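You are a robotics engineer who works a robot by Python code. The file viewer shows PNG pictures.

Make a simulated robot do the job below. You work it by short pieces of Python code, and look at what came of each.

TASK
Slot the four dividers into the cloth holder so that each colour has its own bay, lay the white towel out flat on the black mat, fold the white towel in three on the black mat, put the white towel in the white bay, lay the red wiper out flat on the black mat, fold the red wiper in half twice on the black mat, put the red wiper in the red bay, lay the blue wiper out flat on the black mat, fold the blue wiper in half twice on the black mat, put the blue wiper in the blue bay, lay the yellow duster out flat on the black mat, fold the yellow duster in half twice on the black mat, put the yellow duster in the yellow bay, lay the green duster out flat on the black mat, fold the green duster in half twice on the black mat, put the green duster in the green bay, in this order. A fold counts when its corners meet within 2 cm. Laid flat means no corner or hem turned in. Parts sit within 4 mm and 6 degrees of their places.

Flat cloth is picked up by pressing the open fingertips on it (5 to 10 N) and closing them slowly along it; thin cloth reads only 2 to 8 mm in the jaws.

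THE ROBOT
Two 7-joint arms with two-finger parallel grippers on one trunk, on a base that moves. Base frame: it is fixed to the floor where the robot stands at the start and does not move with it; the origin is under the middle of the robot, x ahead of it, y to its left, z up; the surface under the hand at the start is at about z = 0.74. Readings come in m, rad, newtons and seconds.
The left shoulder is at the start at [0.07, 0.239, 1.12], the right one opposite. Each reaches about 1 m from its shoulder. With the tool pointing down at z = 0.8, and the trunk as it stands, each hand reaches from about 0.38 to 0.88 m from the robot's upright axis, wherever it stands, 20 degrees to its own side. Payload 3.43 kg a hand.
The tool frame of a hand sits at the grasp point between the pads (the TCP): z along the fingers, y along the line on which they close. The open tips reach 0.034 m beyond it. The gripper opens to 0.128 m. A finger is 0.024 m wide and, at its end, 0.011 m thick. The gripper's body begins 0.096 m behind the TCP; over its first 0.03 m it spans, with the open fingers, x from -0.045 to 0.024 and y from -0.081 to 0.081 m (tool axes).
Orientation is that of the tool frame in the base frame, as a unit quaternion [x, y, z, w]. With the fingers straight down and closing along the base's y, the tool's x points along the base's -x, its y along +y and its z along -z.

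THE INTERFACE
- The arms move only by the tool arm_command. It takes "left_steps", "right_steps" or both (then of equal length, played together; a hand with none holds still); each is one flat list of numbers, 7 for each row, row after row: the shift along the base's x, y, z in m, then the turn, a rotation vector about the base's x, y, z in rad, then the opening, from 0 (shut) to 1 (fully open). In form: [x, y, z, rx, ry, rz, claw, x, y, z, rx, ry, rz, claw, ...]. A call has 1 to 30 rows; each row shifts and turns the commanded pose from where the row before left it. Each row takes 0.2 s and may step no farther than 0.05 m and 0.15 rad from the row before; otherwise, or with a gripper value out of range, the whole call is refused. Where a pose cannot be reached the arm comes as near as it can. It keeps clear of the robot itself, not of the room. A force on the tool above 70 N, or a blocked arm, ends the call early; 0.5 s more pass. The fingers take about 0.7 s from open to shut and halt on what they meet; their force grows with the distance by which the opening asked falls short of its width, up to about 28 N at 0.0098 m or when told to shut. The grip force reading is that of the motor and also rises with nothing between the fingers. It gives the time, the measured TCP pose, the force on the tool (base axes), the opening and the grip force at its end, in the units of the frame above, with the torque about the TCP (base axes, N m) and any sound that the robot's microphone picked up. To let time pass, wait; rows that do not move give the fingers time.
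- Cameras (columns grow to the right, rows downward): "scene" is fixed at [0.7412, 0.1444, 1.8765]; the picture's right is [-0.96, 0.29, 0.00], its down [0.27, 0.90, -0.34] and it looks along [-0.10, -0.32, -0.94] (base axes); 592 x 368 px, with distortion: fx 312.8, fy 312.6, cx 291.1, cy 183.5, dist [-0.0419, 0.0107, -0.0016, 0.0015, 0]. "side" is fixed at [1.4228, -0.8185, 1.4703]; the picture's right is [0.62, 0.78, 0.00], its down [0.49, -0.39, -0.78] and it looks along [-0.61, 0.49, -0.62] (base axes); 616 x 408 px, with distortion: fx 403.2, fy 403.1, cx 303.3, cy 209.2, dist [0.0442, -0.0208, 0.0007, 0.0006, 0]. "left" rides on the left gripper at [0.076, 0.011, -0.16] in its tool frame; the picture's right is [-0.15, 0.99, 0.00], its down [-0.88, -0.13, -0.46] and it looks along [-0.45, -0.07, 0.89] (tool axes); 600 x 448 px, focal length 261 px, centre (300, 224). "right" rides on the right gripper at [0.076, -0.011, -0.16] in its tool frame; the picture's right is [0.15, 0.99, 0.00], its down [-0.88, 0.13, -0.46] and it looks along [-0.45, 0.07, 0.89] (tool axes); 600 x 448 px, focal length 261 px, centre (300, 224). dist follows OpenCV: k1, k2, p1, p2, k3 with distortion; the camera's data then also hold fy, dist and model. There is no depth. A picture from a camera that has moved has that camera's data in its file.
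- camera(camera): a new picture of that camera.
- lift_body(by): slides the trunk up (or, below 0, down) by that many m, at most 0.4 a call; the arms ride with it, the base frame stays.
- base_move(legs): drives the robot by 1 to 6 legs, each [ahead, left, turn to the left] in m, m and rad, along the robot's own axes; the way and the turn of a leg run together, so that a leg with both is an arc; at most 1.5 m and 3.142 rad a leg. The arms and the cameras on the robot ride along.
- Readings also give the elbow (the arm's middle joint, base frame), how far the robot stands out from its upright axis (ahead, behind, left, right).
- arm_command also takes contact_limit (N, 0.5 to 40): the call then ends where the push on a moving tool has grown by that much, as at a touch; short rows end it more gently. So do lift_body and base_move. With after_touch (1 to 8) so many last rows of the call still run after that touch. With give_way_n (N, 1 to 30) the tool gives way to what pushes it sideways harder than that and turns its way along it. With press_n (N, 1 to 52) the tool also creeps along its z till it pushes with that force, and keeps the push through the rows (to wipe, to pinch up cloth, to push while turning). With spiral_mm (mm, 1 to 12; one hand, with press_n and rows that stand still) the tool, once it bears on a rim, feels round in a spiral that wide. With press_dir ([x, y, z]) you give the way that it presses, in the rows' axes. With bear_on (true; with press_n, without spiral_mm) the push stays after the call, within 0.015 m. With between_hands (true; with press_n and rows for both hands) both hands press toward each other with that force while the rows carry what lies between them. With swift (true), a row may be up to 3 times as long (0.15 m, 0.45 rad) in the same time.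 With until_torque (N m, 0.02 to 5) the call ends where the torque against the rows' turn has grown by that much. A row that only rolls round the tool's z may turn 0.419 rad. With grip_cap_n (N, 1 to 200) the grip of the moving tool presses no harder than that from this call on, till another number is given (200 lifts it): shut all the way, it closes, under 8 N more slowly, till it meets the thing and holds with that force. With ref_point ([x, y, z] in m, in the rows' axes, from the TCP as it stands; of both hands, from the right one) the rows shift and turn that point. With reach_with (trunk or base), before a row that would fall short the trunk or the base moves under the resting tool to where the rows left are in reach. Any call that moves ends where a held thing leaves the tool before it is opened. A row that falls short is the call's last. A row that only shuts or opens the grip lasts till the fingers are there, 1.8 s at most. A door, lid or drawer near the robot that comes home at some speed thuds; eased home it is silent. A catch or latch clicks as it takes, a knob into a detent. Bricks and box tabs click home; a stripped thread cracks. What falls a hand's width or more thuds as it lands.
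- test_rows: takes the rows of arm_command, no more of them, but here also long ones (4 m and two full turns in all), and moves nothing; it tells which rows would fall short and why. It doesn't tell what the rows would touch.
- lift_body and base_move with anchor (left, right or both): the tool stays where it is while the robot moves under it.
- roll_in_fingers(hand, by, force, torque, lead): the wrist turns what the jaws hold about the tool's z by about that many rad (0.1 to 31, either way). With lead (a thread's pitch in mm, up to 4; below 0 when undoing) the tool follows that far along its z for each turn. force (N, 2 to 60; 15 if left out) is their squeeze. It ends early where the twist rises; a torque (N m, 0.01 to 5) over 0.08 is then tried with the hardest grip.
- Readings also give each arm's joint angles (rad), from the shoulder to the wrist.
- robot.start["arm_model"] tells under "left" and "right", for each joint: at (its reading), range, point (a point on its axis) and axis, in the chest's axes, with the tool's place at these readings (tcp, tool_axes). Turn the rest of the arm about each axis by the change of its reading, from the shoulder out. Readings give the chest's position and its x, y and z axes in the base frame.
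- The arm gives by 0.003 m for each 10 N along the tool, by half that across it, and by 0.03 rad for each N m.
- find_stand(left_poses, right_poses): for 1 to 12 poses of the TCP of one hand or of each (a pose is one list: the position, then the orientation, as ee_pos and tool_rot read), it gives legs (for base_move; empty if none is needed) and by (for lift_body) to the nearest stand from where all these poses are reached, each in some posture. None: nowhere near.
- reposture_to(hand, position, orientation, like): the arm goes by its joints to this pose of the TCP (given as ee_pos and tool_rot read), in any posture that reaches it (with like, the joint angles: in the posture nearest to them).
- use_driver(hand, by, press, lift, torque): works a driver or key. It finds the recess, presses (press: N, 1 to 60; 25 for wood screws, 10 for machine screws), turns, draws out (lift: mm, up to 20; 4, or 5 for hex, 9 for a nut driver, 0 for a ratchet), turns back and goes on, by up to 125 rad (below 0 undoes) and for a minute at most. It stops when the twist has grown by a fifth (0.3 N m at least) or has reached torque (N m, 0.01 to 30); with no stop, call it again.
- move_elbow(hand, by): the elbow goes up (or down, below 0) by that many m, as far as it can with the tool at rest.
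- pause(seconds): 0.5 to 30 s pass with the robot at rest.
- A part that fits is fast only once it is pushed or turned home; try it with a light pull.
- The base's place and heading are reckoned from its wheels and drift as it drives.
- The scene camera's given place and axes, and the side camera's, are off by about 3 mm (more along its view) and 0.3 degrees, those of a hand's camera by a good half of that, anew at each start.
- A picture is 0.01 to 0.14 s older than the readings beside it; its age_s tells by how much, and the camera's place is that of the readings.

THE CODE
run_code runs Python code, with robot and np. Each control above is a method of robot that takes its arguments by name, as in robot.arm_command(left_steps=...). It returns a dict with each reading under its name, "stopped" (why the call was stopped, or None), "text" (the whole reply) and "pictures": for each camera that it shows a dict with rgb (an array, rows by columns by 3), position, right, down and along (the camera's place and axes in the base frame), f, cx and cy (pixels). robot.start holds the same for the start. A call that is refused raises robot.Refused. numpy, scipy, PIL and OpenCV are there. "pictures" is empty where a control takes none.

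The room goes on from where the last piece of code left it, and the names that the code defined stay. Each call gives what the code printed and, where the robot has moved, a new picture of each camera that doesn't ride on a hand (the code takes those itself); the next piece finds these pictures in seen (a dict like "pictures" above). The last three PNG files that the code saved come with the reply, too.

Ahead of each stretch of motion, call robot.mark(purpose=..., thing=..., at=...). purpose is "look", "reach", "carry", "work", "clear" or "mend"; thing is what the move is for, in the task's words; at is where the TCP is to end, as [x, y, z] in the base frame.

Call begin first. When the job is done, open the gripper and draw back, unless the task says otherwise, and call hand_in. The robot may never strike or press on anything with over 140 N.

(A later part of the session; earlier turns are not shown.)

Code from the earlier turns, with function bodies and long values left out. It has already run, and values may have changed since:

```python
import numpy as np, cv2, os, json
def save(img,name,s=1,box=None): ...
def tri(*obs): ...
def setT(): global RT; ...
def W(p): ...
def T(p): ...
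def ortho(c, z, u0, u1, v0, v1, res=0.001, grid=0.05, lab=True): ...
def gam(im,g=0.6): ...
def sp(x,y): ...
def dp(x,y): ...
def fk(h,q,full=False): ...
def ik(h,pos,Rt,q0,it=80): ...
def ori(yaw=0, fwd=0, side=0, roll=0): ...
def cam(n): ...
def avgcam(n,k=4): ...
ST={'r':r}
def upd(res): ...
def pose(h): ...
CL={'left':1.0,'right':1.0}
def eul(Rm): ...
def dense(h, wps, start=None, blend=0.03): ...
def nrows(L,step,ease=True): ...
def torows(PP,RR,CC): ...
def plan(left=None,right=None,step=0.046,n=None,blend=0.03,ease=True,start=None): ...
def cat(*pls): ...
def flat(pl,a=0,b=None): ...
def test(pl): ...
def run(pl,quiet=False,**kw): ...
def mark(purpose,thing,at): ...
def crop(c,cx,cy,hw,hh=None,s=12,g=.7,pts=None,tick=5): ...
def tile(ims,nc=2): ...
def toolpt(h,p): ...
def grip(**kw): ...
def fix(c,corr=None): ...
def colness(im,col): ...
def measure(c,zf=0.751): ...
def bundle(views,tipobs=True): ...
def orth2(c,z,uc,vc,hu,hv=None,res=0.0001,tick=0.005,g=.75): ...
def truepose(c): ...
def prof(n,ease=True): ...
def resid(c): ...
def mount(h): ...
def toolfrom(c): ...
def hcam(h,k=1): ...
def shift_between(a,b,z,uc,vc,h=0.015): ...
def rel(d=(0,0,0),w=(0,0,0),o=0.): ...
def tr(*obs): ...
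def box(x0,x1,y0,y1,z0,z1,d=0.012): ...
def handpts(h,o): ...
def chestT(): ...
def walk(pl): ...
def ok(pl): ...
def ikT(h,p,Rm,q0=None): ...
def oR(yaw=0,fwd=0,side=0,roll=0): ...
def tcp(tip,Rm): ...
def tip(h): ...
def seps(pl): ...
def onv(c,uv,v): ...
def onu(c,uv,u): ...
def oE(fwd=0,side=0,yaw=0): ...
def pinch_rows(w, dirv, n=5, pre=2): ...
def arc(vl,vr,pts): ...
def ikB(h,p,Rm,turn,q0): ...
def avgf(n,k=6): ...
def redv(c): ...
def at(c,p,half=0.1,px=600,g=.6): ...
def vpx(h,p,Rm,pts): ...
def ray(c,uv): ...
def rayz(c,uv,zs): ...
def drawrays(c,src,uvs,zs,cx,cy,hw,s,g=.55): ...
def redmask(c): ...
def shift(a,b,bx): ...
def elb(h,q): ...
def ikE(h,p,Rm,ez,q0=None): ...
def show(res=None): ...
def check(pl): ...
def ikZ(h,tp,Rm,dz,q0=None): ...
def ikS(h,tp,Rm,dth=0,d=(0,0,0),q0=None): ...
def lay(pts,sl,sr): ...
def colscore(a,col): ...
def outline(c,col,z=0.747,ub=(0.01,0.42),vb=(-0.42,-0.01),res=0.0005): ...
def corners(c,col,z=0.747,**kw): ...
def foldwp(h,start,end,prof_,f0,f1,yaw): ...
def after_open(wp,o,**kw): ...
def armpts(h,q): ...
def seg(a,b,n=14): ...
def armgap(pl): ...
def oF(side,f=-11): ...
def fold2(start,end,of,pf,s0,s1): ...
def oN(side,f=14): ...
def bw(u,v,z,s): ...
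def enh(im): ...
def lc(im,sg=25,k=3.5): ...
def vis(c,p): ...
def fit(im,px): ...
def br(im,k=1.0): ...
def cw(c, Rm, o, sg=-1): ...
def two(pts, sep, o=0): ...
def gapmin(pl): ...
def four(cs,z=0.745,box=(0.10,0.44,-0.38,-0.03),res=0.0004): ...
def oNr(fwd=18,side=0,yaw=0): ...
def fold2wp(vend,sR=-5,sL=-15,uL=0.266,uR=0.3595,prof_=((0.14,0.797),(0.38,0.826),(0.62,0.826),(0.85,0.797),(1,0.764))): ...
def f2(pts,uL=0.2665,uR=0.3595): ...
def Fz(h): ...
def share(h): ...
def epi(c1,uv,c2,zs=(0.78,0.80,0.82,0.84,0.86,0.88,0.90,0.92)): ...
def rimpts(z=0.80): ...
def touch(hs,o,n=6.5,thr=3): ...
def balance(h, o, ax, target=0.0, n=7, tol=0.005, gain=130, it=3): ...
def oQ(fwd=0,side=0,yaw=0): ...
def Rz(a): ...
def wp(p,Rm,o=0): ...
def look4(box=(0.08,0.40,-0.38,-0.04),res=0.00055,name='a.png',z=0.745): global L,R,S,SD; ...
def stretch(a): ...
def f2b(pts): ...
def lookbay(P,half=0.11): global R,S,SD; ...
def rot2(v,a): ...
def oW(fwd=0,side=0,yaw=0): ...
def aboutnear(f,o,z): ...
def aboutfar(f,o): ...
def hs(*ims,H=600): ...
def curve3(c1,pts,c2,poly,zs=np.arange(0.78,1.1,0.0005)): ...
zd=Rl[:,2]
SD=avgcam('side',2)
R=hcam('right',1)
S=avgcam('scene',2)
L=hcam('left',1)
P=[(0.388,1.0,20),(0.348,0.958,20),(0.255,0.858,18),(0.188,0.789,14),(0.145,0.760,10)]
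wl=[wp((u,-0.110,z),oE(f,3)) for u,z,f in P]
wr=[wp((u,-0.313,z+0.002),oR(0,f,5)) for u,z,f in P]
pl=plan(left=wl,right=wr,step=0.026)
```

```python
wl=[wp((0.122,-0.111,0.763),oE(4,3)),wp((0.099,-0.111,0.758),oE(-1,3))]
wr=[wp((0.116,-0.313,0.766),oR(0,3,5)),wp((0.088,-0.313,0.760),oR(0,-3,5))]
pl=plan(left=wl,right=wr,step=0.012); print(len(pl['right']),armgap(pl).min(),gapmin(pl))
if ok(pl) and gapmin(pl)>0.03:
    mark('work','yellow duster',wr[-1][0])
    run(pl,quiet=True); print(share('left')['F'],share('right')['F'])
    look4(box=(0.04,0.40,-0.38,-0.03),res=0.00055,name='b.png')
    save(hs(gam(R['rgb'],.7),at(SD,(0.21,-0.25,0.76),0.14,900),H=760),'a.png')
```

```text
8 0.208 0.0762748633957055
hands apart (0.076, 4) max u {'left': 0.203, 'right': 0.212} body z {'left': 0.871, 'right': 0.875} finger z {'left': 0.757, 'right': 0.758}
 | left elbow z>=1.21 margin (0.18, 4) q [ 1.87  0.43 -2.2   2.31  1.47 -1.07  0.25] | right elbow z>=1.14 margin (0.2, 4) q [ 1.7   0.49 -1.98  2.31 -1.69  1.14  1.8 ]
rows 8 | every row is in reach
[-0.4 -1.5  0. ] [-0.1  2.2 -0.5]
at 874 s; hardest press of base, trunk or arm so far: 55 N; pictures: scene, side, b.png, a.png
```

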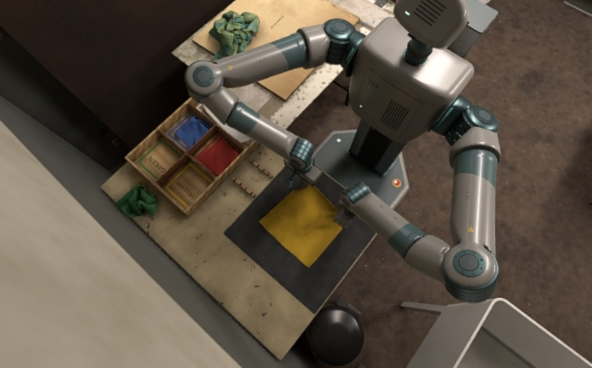

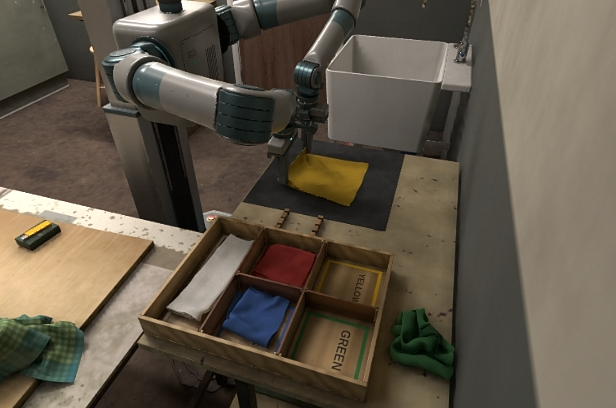

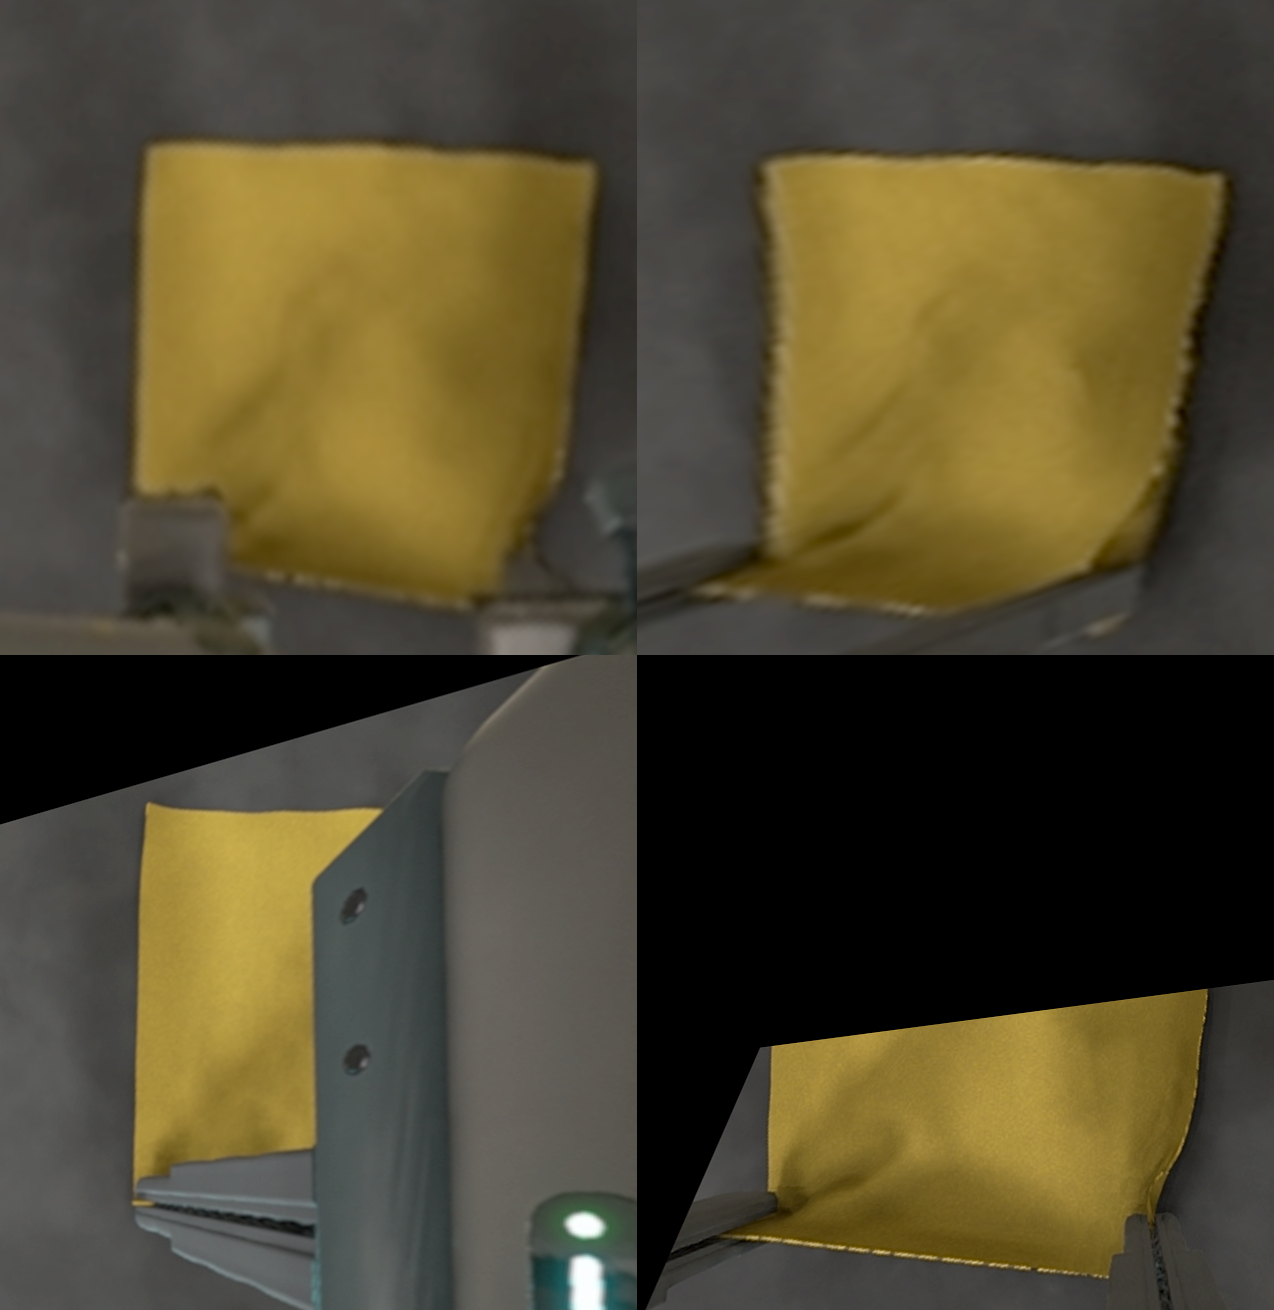

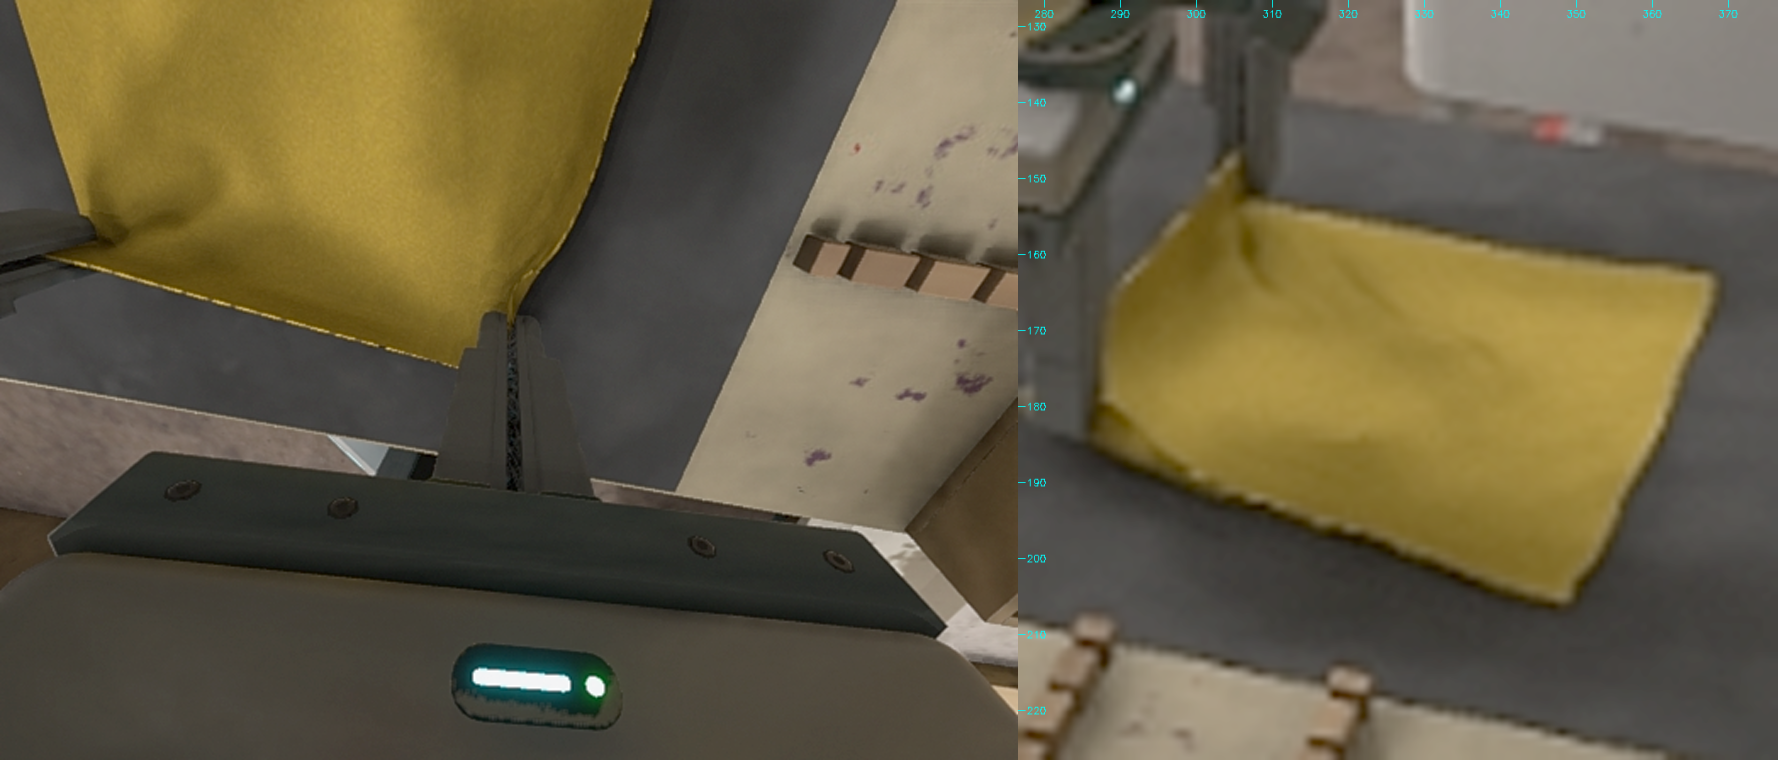

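```python
def after(pl0,o):
    # start poses/openings after pl0, for chaining
    w=walk(pl0); return {h:(w[h][-1][0],w[h][-1][1]) for h in pl0}
def chain(pl0,**kw):
    st=after(pl0,None); CLs=dict(CL)
    for h in pl0: CL[h]=pl0[h][-1][6]
    try: p=plan(start=st,**kw)
    finally: CL.update(CLs)
    return cat(pl0,p)
p0=plan(left=[wp((0.094,-0.112,0.750),oE(1,3))],right=[wp((0.086,-0.3135,0.751),oR(0,-2,5))],n=3)
mark('work','yellow duster',tcp((0.086,-0.3135,0.751),oR(0,-2,5))); run(p0,quiet=True)
op={'left':[rel(o=0.010),rel((-0.004,0,0),o=0.022),rel((-0.003,0,0.001),o=0.028)],'right':[rel(o=0.010),rel((0,-0.004,0),o=0.022),rel((0,-0.003,0.001),o=0.028)]}
pl=chain(op,left=[wp((0.078,-0.112,0.762),oE(0,2),0.030),wp((0.082,-0.108,0.790),oE(0,0),0.030)],right=[wp((0.086,-0.332,0.764),oR(0,-2,4),0.030),wp((0.082,-0.328,0.790),oR(25,0,1),0.030)],step=0.02,blend=0.008)
print(len(pl['left']),gapmin(pl))
if ok(pl):
    mark('clear','yellow duster',tcp((0.082,-0.328,0.79),oR(25,0,1)))
    run(pl,quiet=True)
    look4(box=(0.04,0.36,-0.38,-0.06),res=0.0005,name='b.png')
    save(hs(gam(R['rgb'],.7),gam(L['rgb'],.7),H=672),'a.png')
```

```text
13 0.07533372677358958
hands apart (0.075, 0) max u {'left': 0.176, 'right': 0.198} body z {'left': 0.875, 'right': 0.875} finger z {'left': 0.749, 'right': 0.751}
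 | right elbow z>=1.14 margin (0.14, 4) q [ 1.79  0.47 -1.99  2.37 -1.65  1.2   1.43] | left elbow z>=1.20 margin (0.1, 4) q [ 1.93  0.48 -2.17  2.41  1.48 -1.06  0.29]
rows 13 | every row is in reach
at 883 s; hardest press of base, trunk or arm so far: 55 N; pictures: scene, side, b.png, a.png
```

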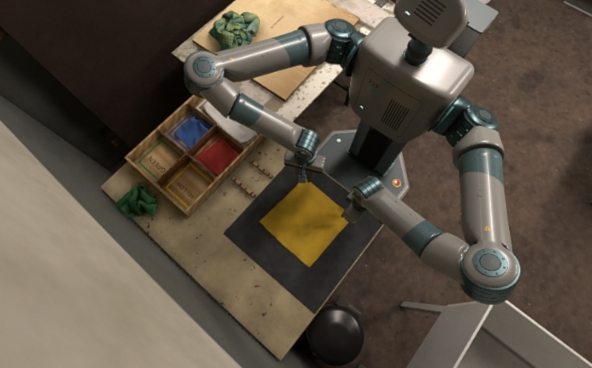

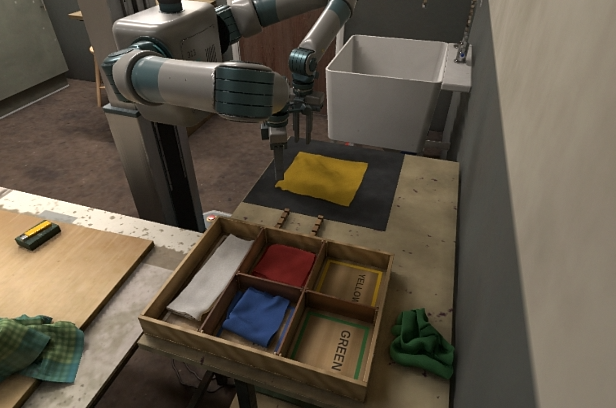

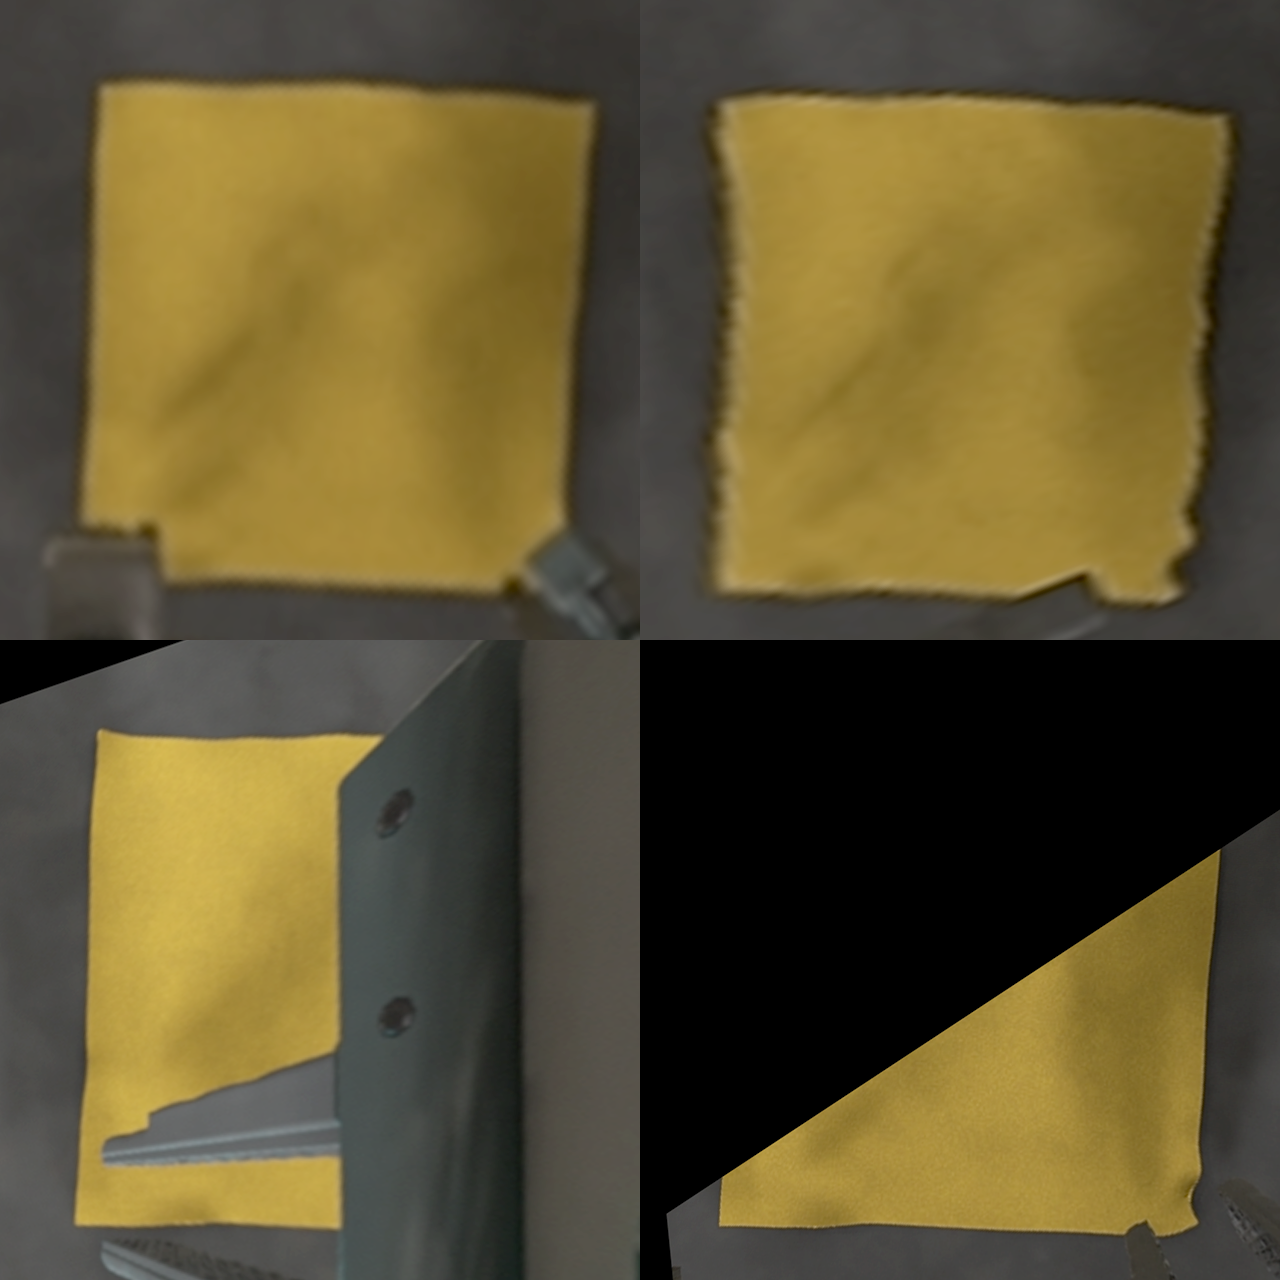

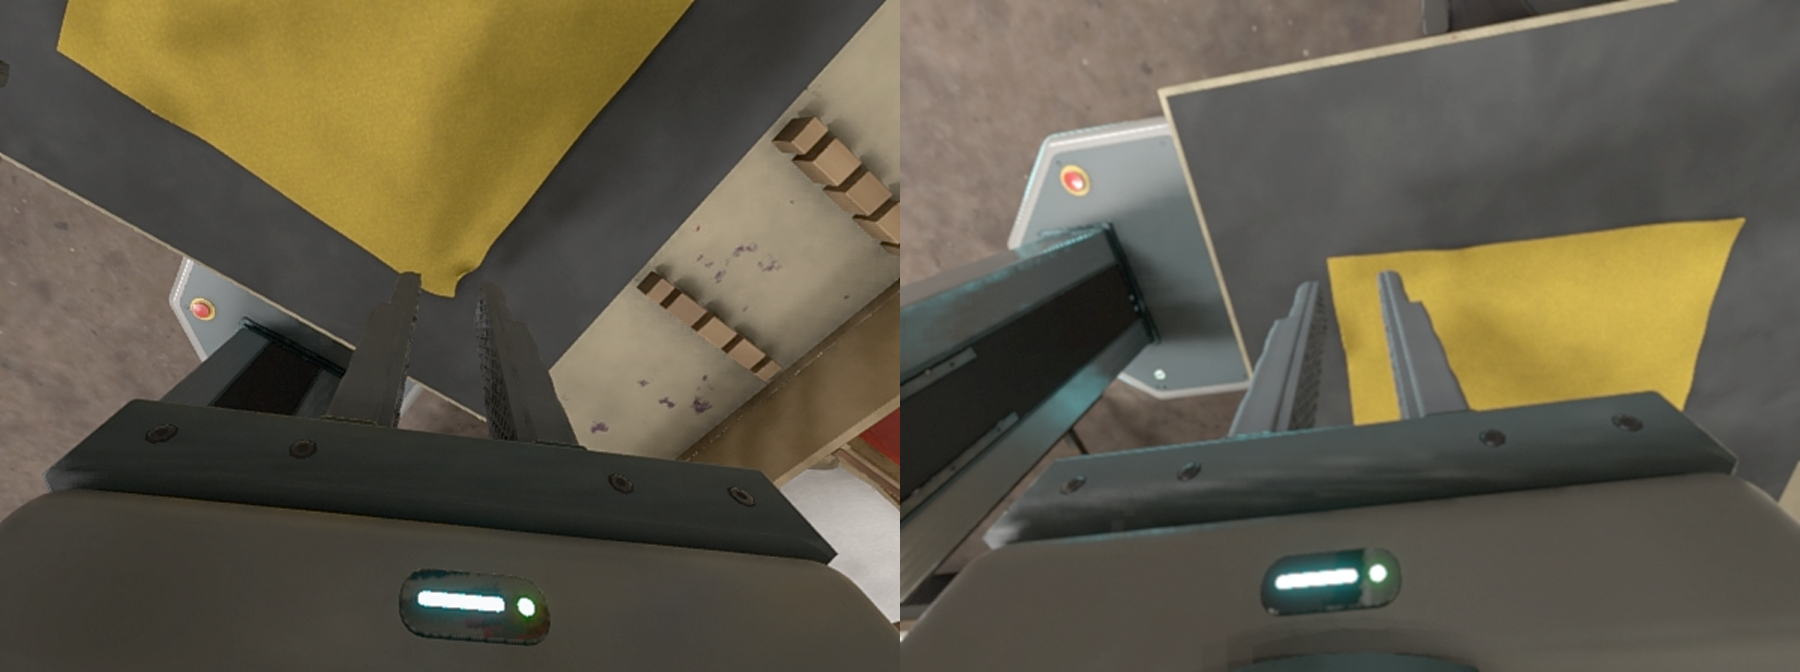

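```python
R=hcam('right',5); L=hcam('left',4); SD=avgcam('side',8); S=avgcam('scene',8)
save(hs(crop(R,300,182,30,s=14,g=.8),crop(SD,280,186,14,s=30,g=.8),H=840),'a.png')
print(corners(S,'yellow',z=0.744) if True else '')
```

```text
{'NL': array([ 0.0995, -0.103 ]), 'NR': array([ 0.0715, -0.3205]), 'FL': array([ 0.3165, -0.113 ]), 'FR': array([ 0.304, -0.354])}
at 883 s; hardest press of base, trunk or arm so far: 55 N; pictures: a.png
```

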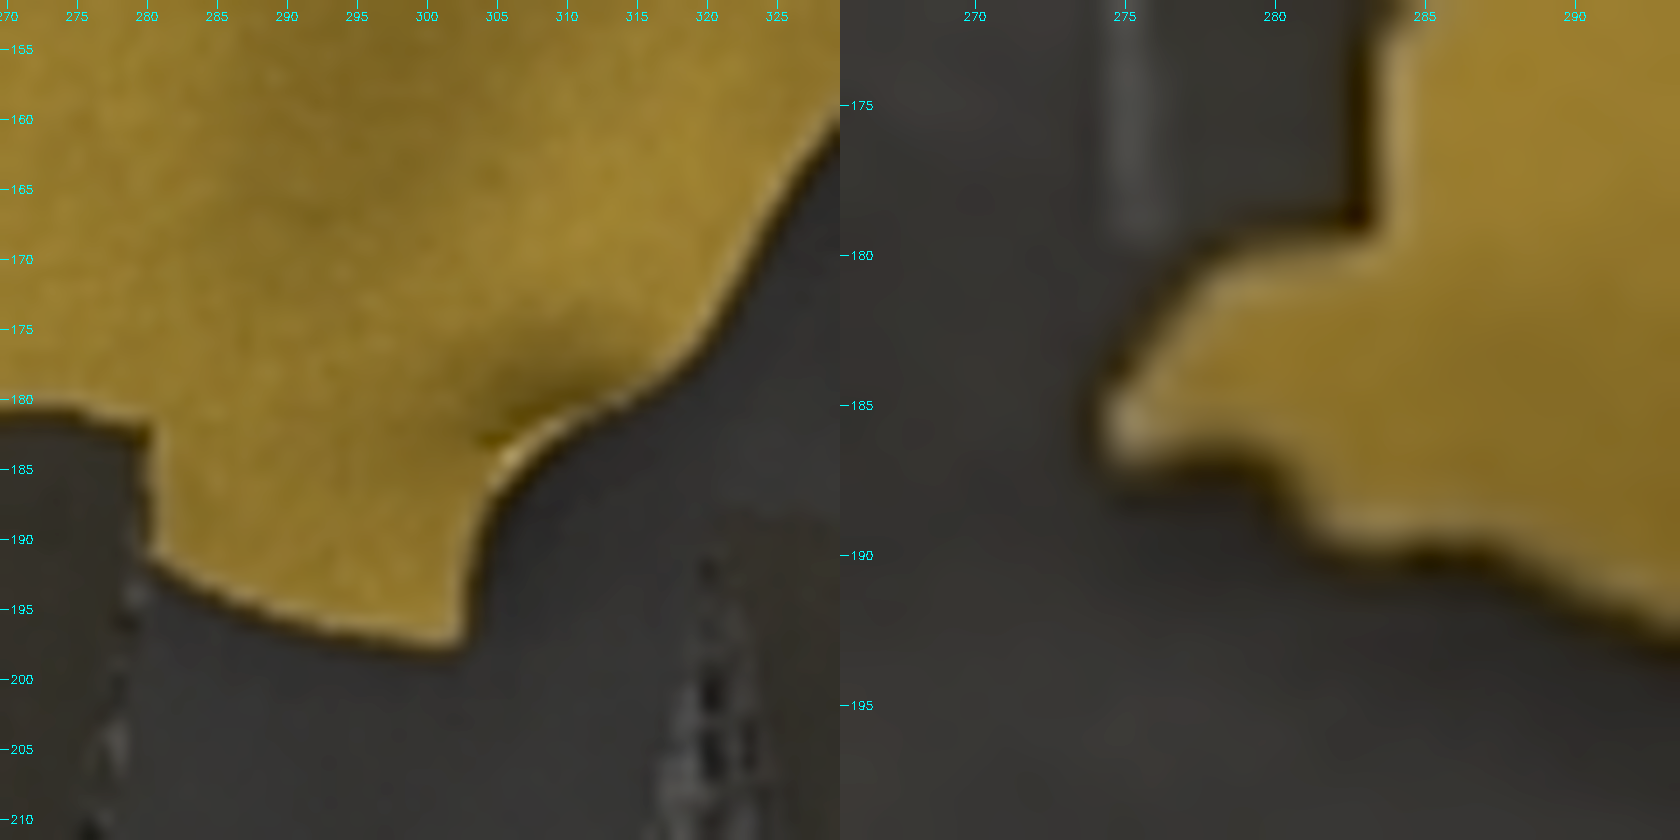

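```python
pl=plan(right=[wp((0.079,-0.324,0.786),oR(55,0,0),0.030),wp((0.077,-0.321,0.770),oE(1.1,0,0),0.030)],left=[wp((0.080,-0.111,0.785),oE(1,0),0.030),wp((0.079,-0.1135,0.770),oE(1.1,0),0.030)],blend=0.008)
print(len(pl['left']),gapmin(pl),armgap(pl).min())
if ok(pl) and gapmin(pl)>0.03:
    mark('reach','yellow duster',tcp((0.077,-0.321,0.745),oE(1.1)))
    run(pl,quiet=True)
    R=hcam('right',3); L=hcam('left',3)
    save(hs(ortho(fix(L),0.7435,0.04,0.12,-0.17,-0.08,0.00015,0.01),ortho(fix(R),0.7435,0.04,0.12,-0.36,-0.27,0.00015,0.01),H=600),'a.png')
    print(tip('left'),tip('right'))
```

```text
10 0.05058883900468414 0.207
hands apart (0.051, 7) max u {'left': 0.167, 'right': 0.177} body z {'left': 0.898, 'right': 0.898} finger z {'left': 0.769, 'right': 0.769}
 | left elbow z>=1.21 margin (0.09, 4) q [ 1.88  0.46 -2.18  2.42  1.38 -1.06  0.36] | right elbow z>=1.18 margin (0.13, 4) q [ 1.8   0.4  -2.07  2.38 -1.74  1.14  0.39]
rows 10 | every row is in reach
[ 0.0782 -0.1125  0.7703] [ 0.0772 -0.3211  0.7707]
at 886 s; hardest press of base, trunk or arm so far: 55 N; pictures: scene, side, a.png
```

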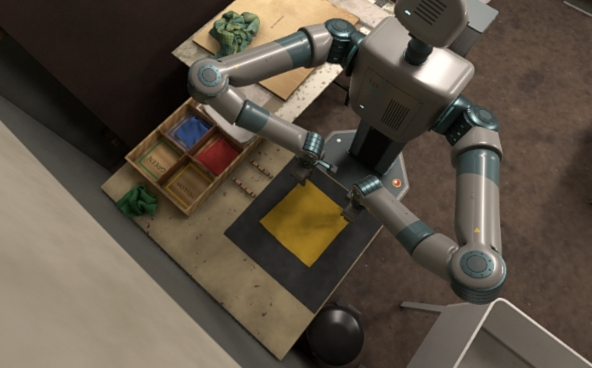

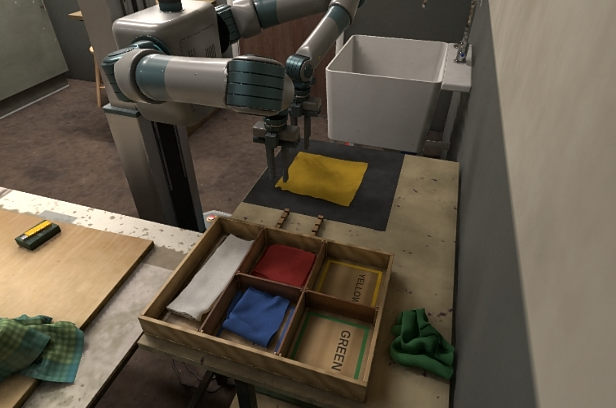

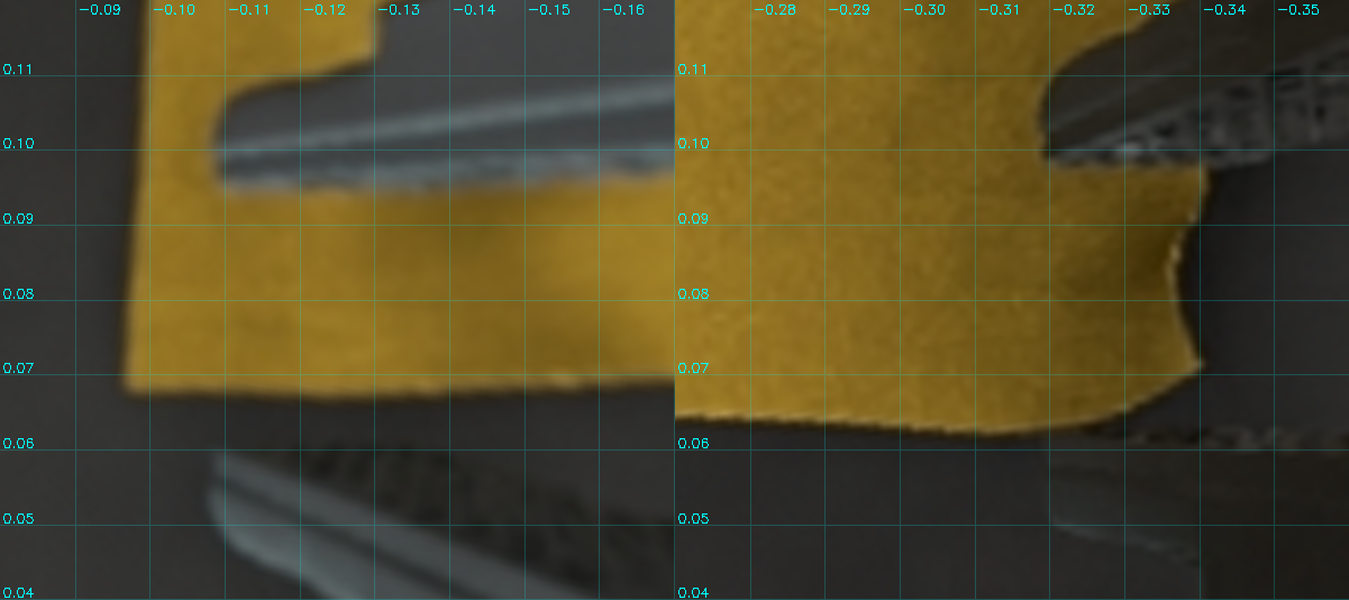

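```python
Rm=oE(4,0,0)
pl=plan(right=[wp((0.094,-0.327,0.760),Rm,0.030),wp((0.0985,-0.328,0.7475),Rm,0.030)],step=0.014,blend=0.006)
mark('work','yellow duster',tcp((0.090,-0.328,0.745),Rm))
run(pl,quiet=True)
run({'right':[rel(o=0.030)]*3+[rel((-0.003,-0.0005,0),o=0.030)]*3},quiet=True,press_n=2,press_dir=[0,0,-1]); print(share('right'),tip('right').round(4))
t=tip('right')
mark('reach','yellow duster',tcp((0.074,-0.323,0.745),oE(1.1)))
run(plan(right=[wp(t+(-0.002,0,0.012),oE(3),0.030),wp((0.075,-0.323,0.763),oE(1.1),0.030)],step=0.012,blend=0.005),quiet=True)
upd(robot.pause(seconds=0.8))
R=hcam('right',3); L=hcam('left',3); SD=avgcam('side',6)
save(hs(ortho(fix(R),0.7435,0.04,0.12,-0.36,-0.27,0.00015,0.01),at(SD,(0.19,-0.23,0.745),0.16,900),H=700),'a.png')
```

```text
{'F': array([ 1.7, -0. ,  2.5]), 'du': np.float64(-0.0171), 'dv': np.float64(0.0191)} [ 0.0906 -0.3298  0.745 ]
at 890 s; hardest press of base, trunk or arm so far: 55 N; pictures: scene, side, a.png
```

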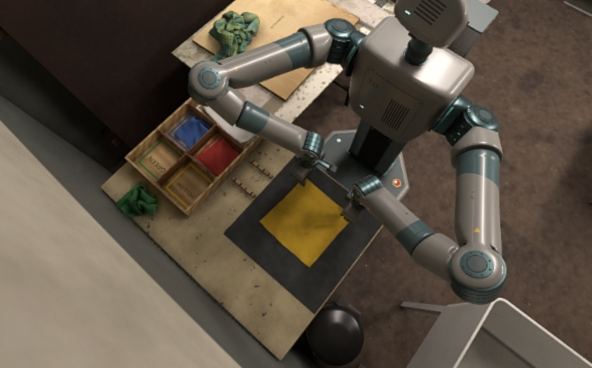

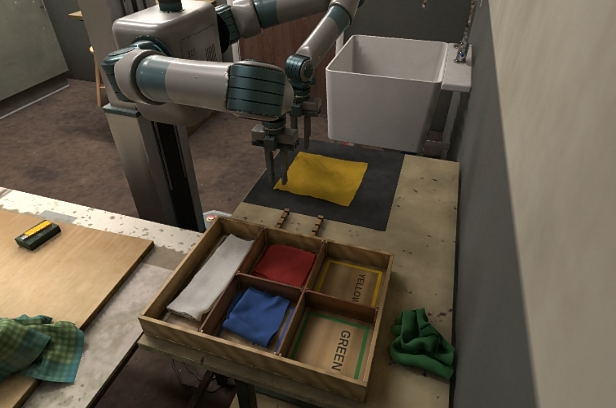

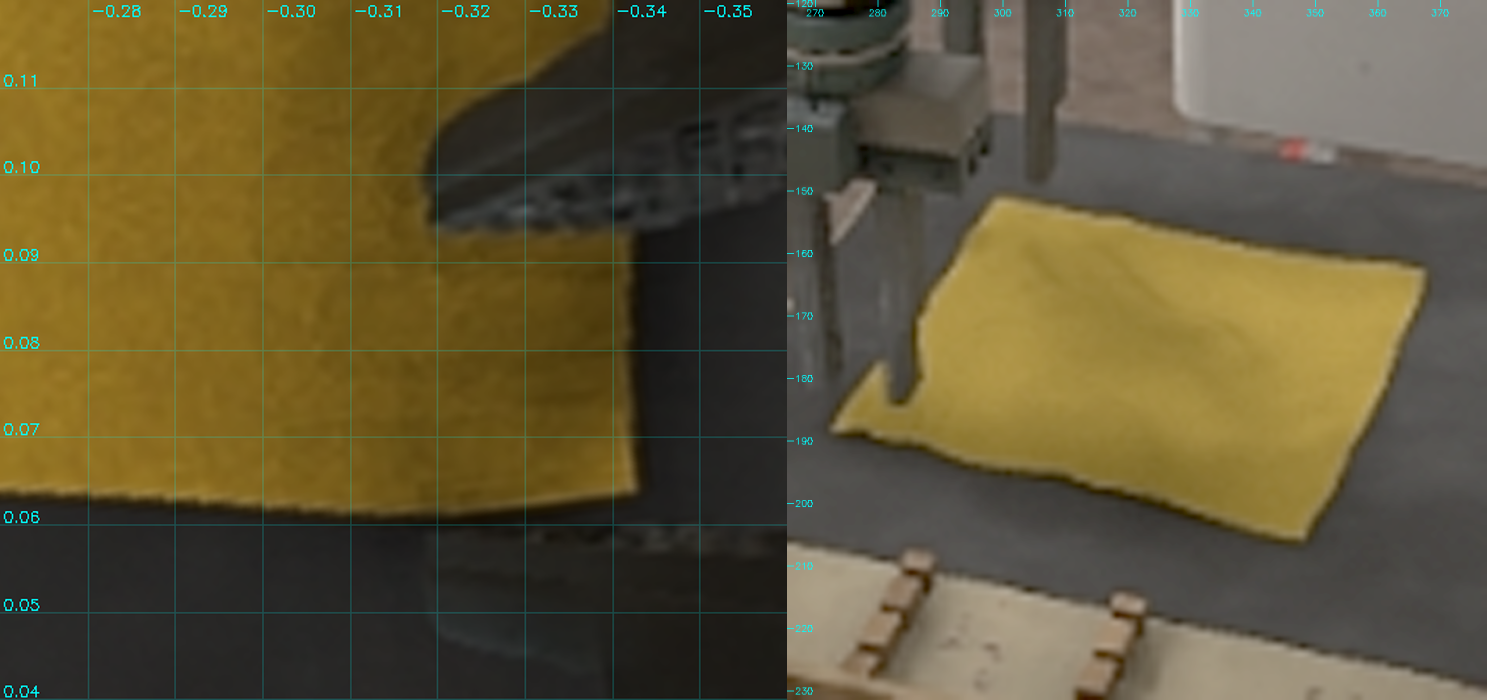

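```python
Rm=oE(1.3,0,0)
pl=plan(right=[wp((0.0727,-0.328,0.755),Rm,0.030),wp((0.0727,-0.328,0.7475),Rm,0.030)],left=[wp((0.0795,-0.112,0.756),Rm,0.030),wp((0.0795,-0.112,0.7475),Rm,0.030)],step=0.012,blend=0.004)
print(gapmin(pl))
if ok(pl):
    mark('reach','yellow duster',tcp((0.0727,-0.328,0.744),Rm))
    run(pl,quiet=True); touch(['left','right'],0.030,n=6.5,thr=4)
    R=hcam('right',2); L=hcam('left',2)
    save(hs(crop(L,300,195,40,s=8),crop(R,300,195,40,s=8)),'a.png')
```

```text
0.05958312490318306
hands apart (0.06, 0) max u {'left': 0.16, 'right': 0.155} body z {'left': 0.876, 'right': 0.876} finger z {'left': 0.747, 'right': 0.747}
 | left elbow z>=1.19 margin (0.09, 4) q [ 1.83  0.45 -2.2   2.41  1.31 -1.06  0.39] | right elbow z>=1.16 margin (0.12, 4) q [ 1.75  0.41 -2.1   2.39 -1.82  1.15  0.42]
rows 2 | every row is in reach
left {'F': array([-0.3,  2. ,  6.6]), 'du': np.float64(0.0143), 'dv': np.float64(0.0026)} [ 0.0791 -0.1131  0.7426]
right {'F': array([ 1.2, -0.7,  5.8]), 'du': np.float64(0.0045), 'dv': np.float64(0.0042)} [ 0.0728 -0.3285  0.7434]
at 893 s; hardest press of base, trunk or arm so far: 55 N; pictures: scene, side, a.png
```

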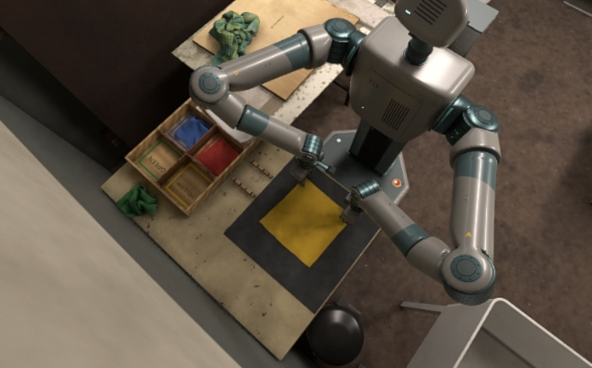

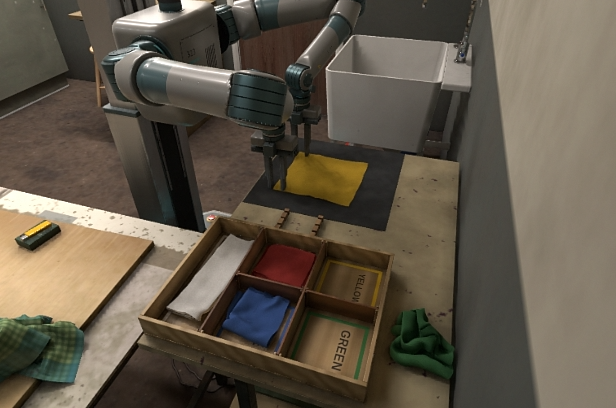

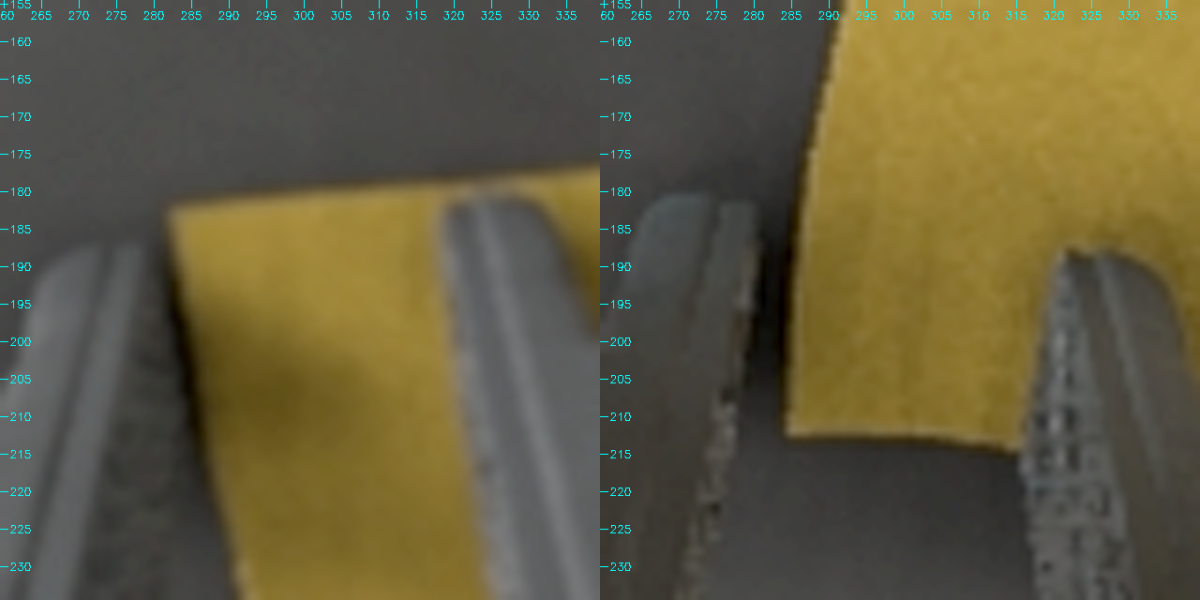

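```python
w=np.array([0,-0.5,0]); d=-np.cross(np.radians(w),[0,0,-0.034])
pr=pinch_rows(0.030,(-1,0,0),n=6,pre=0)
mark('work','yellow duster',tcp((0.060,-0.3285,0.758),Rm))
run({'left':[rel(d,w,0.030)]+pr,'right':[rel(o=0.030)]+pr},quiet=True,press_n=6.5,press_dir=[0,0,-1])
print(ST['r']['left_opening'],ST['r']['right_opening'],tip('left').round(4),tip('right').round(4))
R=hcam('right',1); L=hcam('left',1); a=hs(crop(L,300,195,40,s=8),crop(R,300,195,40,s=8))
run({h:[rel((0,0,0.003),o=0)]*5 for h in ('left','right')},quiet=True)
print(ST['r']['left_opening'],ST['r']['right_opening'],tip('left').round(4),tip('right').round(4))
look4(box=(0.02,0.34,-0.38,-0.06),res=0.0005,name='b.png')
save(np.vstack([a,hs(crop(L,300,195,40,s=8),crop(R,300,195,40,s=8))]),'a.png')
print(corners(S,'yellow',z=0.744))
```

```text
0.0078 0.0057 [ 0.0674 -0.1127  0.7447] [ 0.0606 -0.3271  0.7461]
0.0024 0.0018 [ 0.0671 -0.1131  0.7578] [ 0.0596 -0.3288  0.758 ]
{'NL': array([ 0.0835, -0.119 ]), 'NR': array([ 0.0745, -0.336 ]), 'FL': array([ 0.2785, -0.1   ]), 'FR': array([ 0.291 , -0.3405])}
at 897 s; hardest press of base, trunk or arm so far: 55 N; pictures: scene, side, b.png, a.png
```

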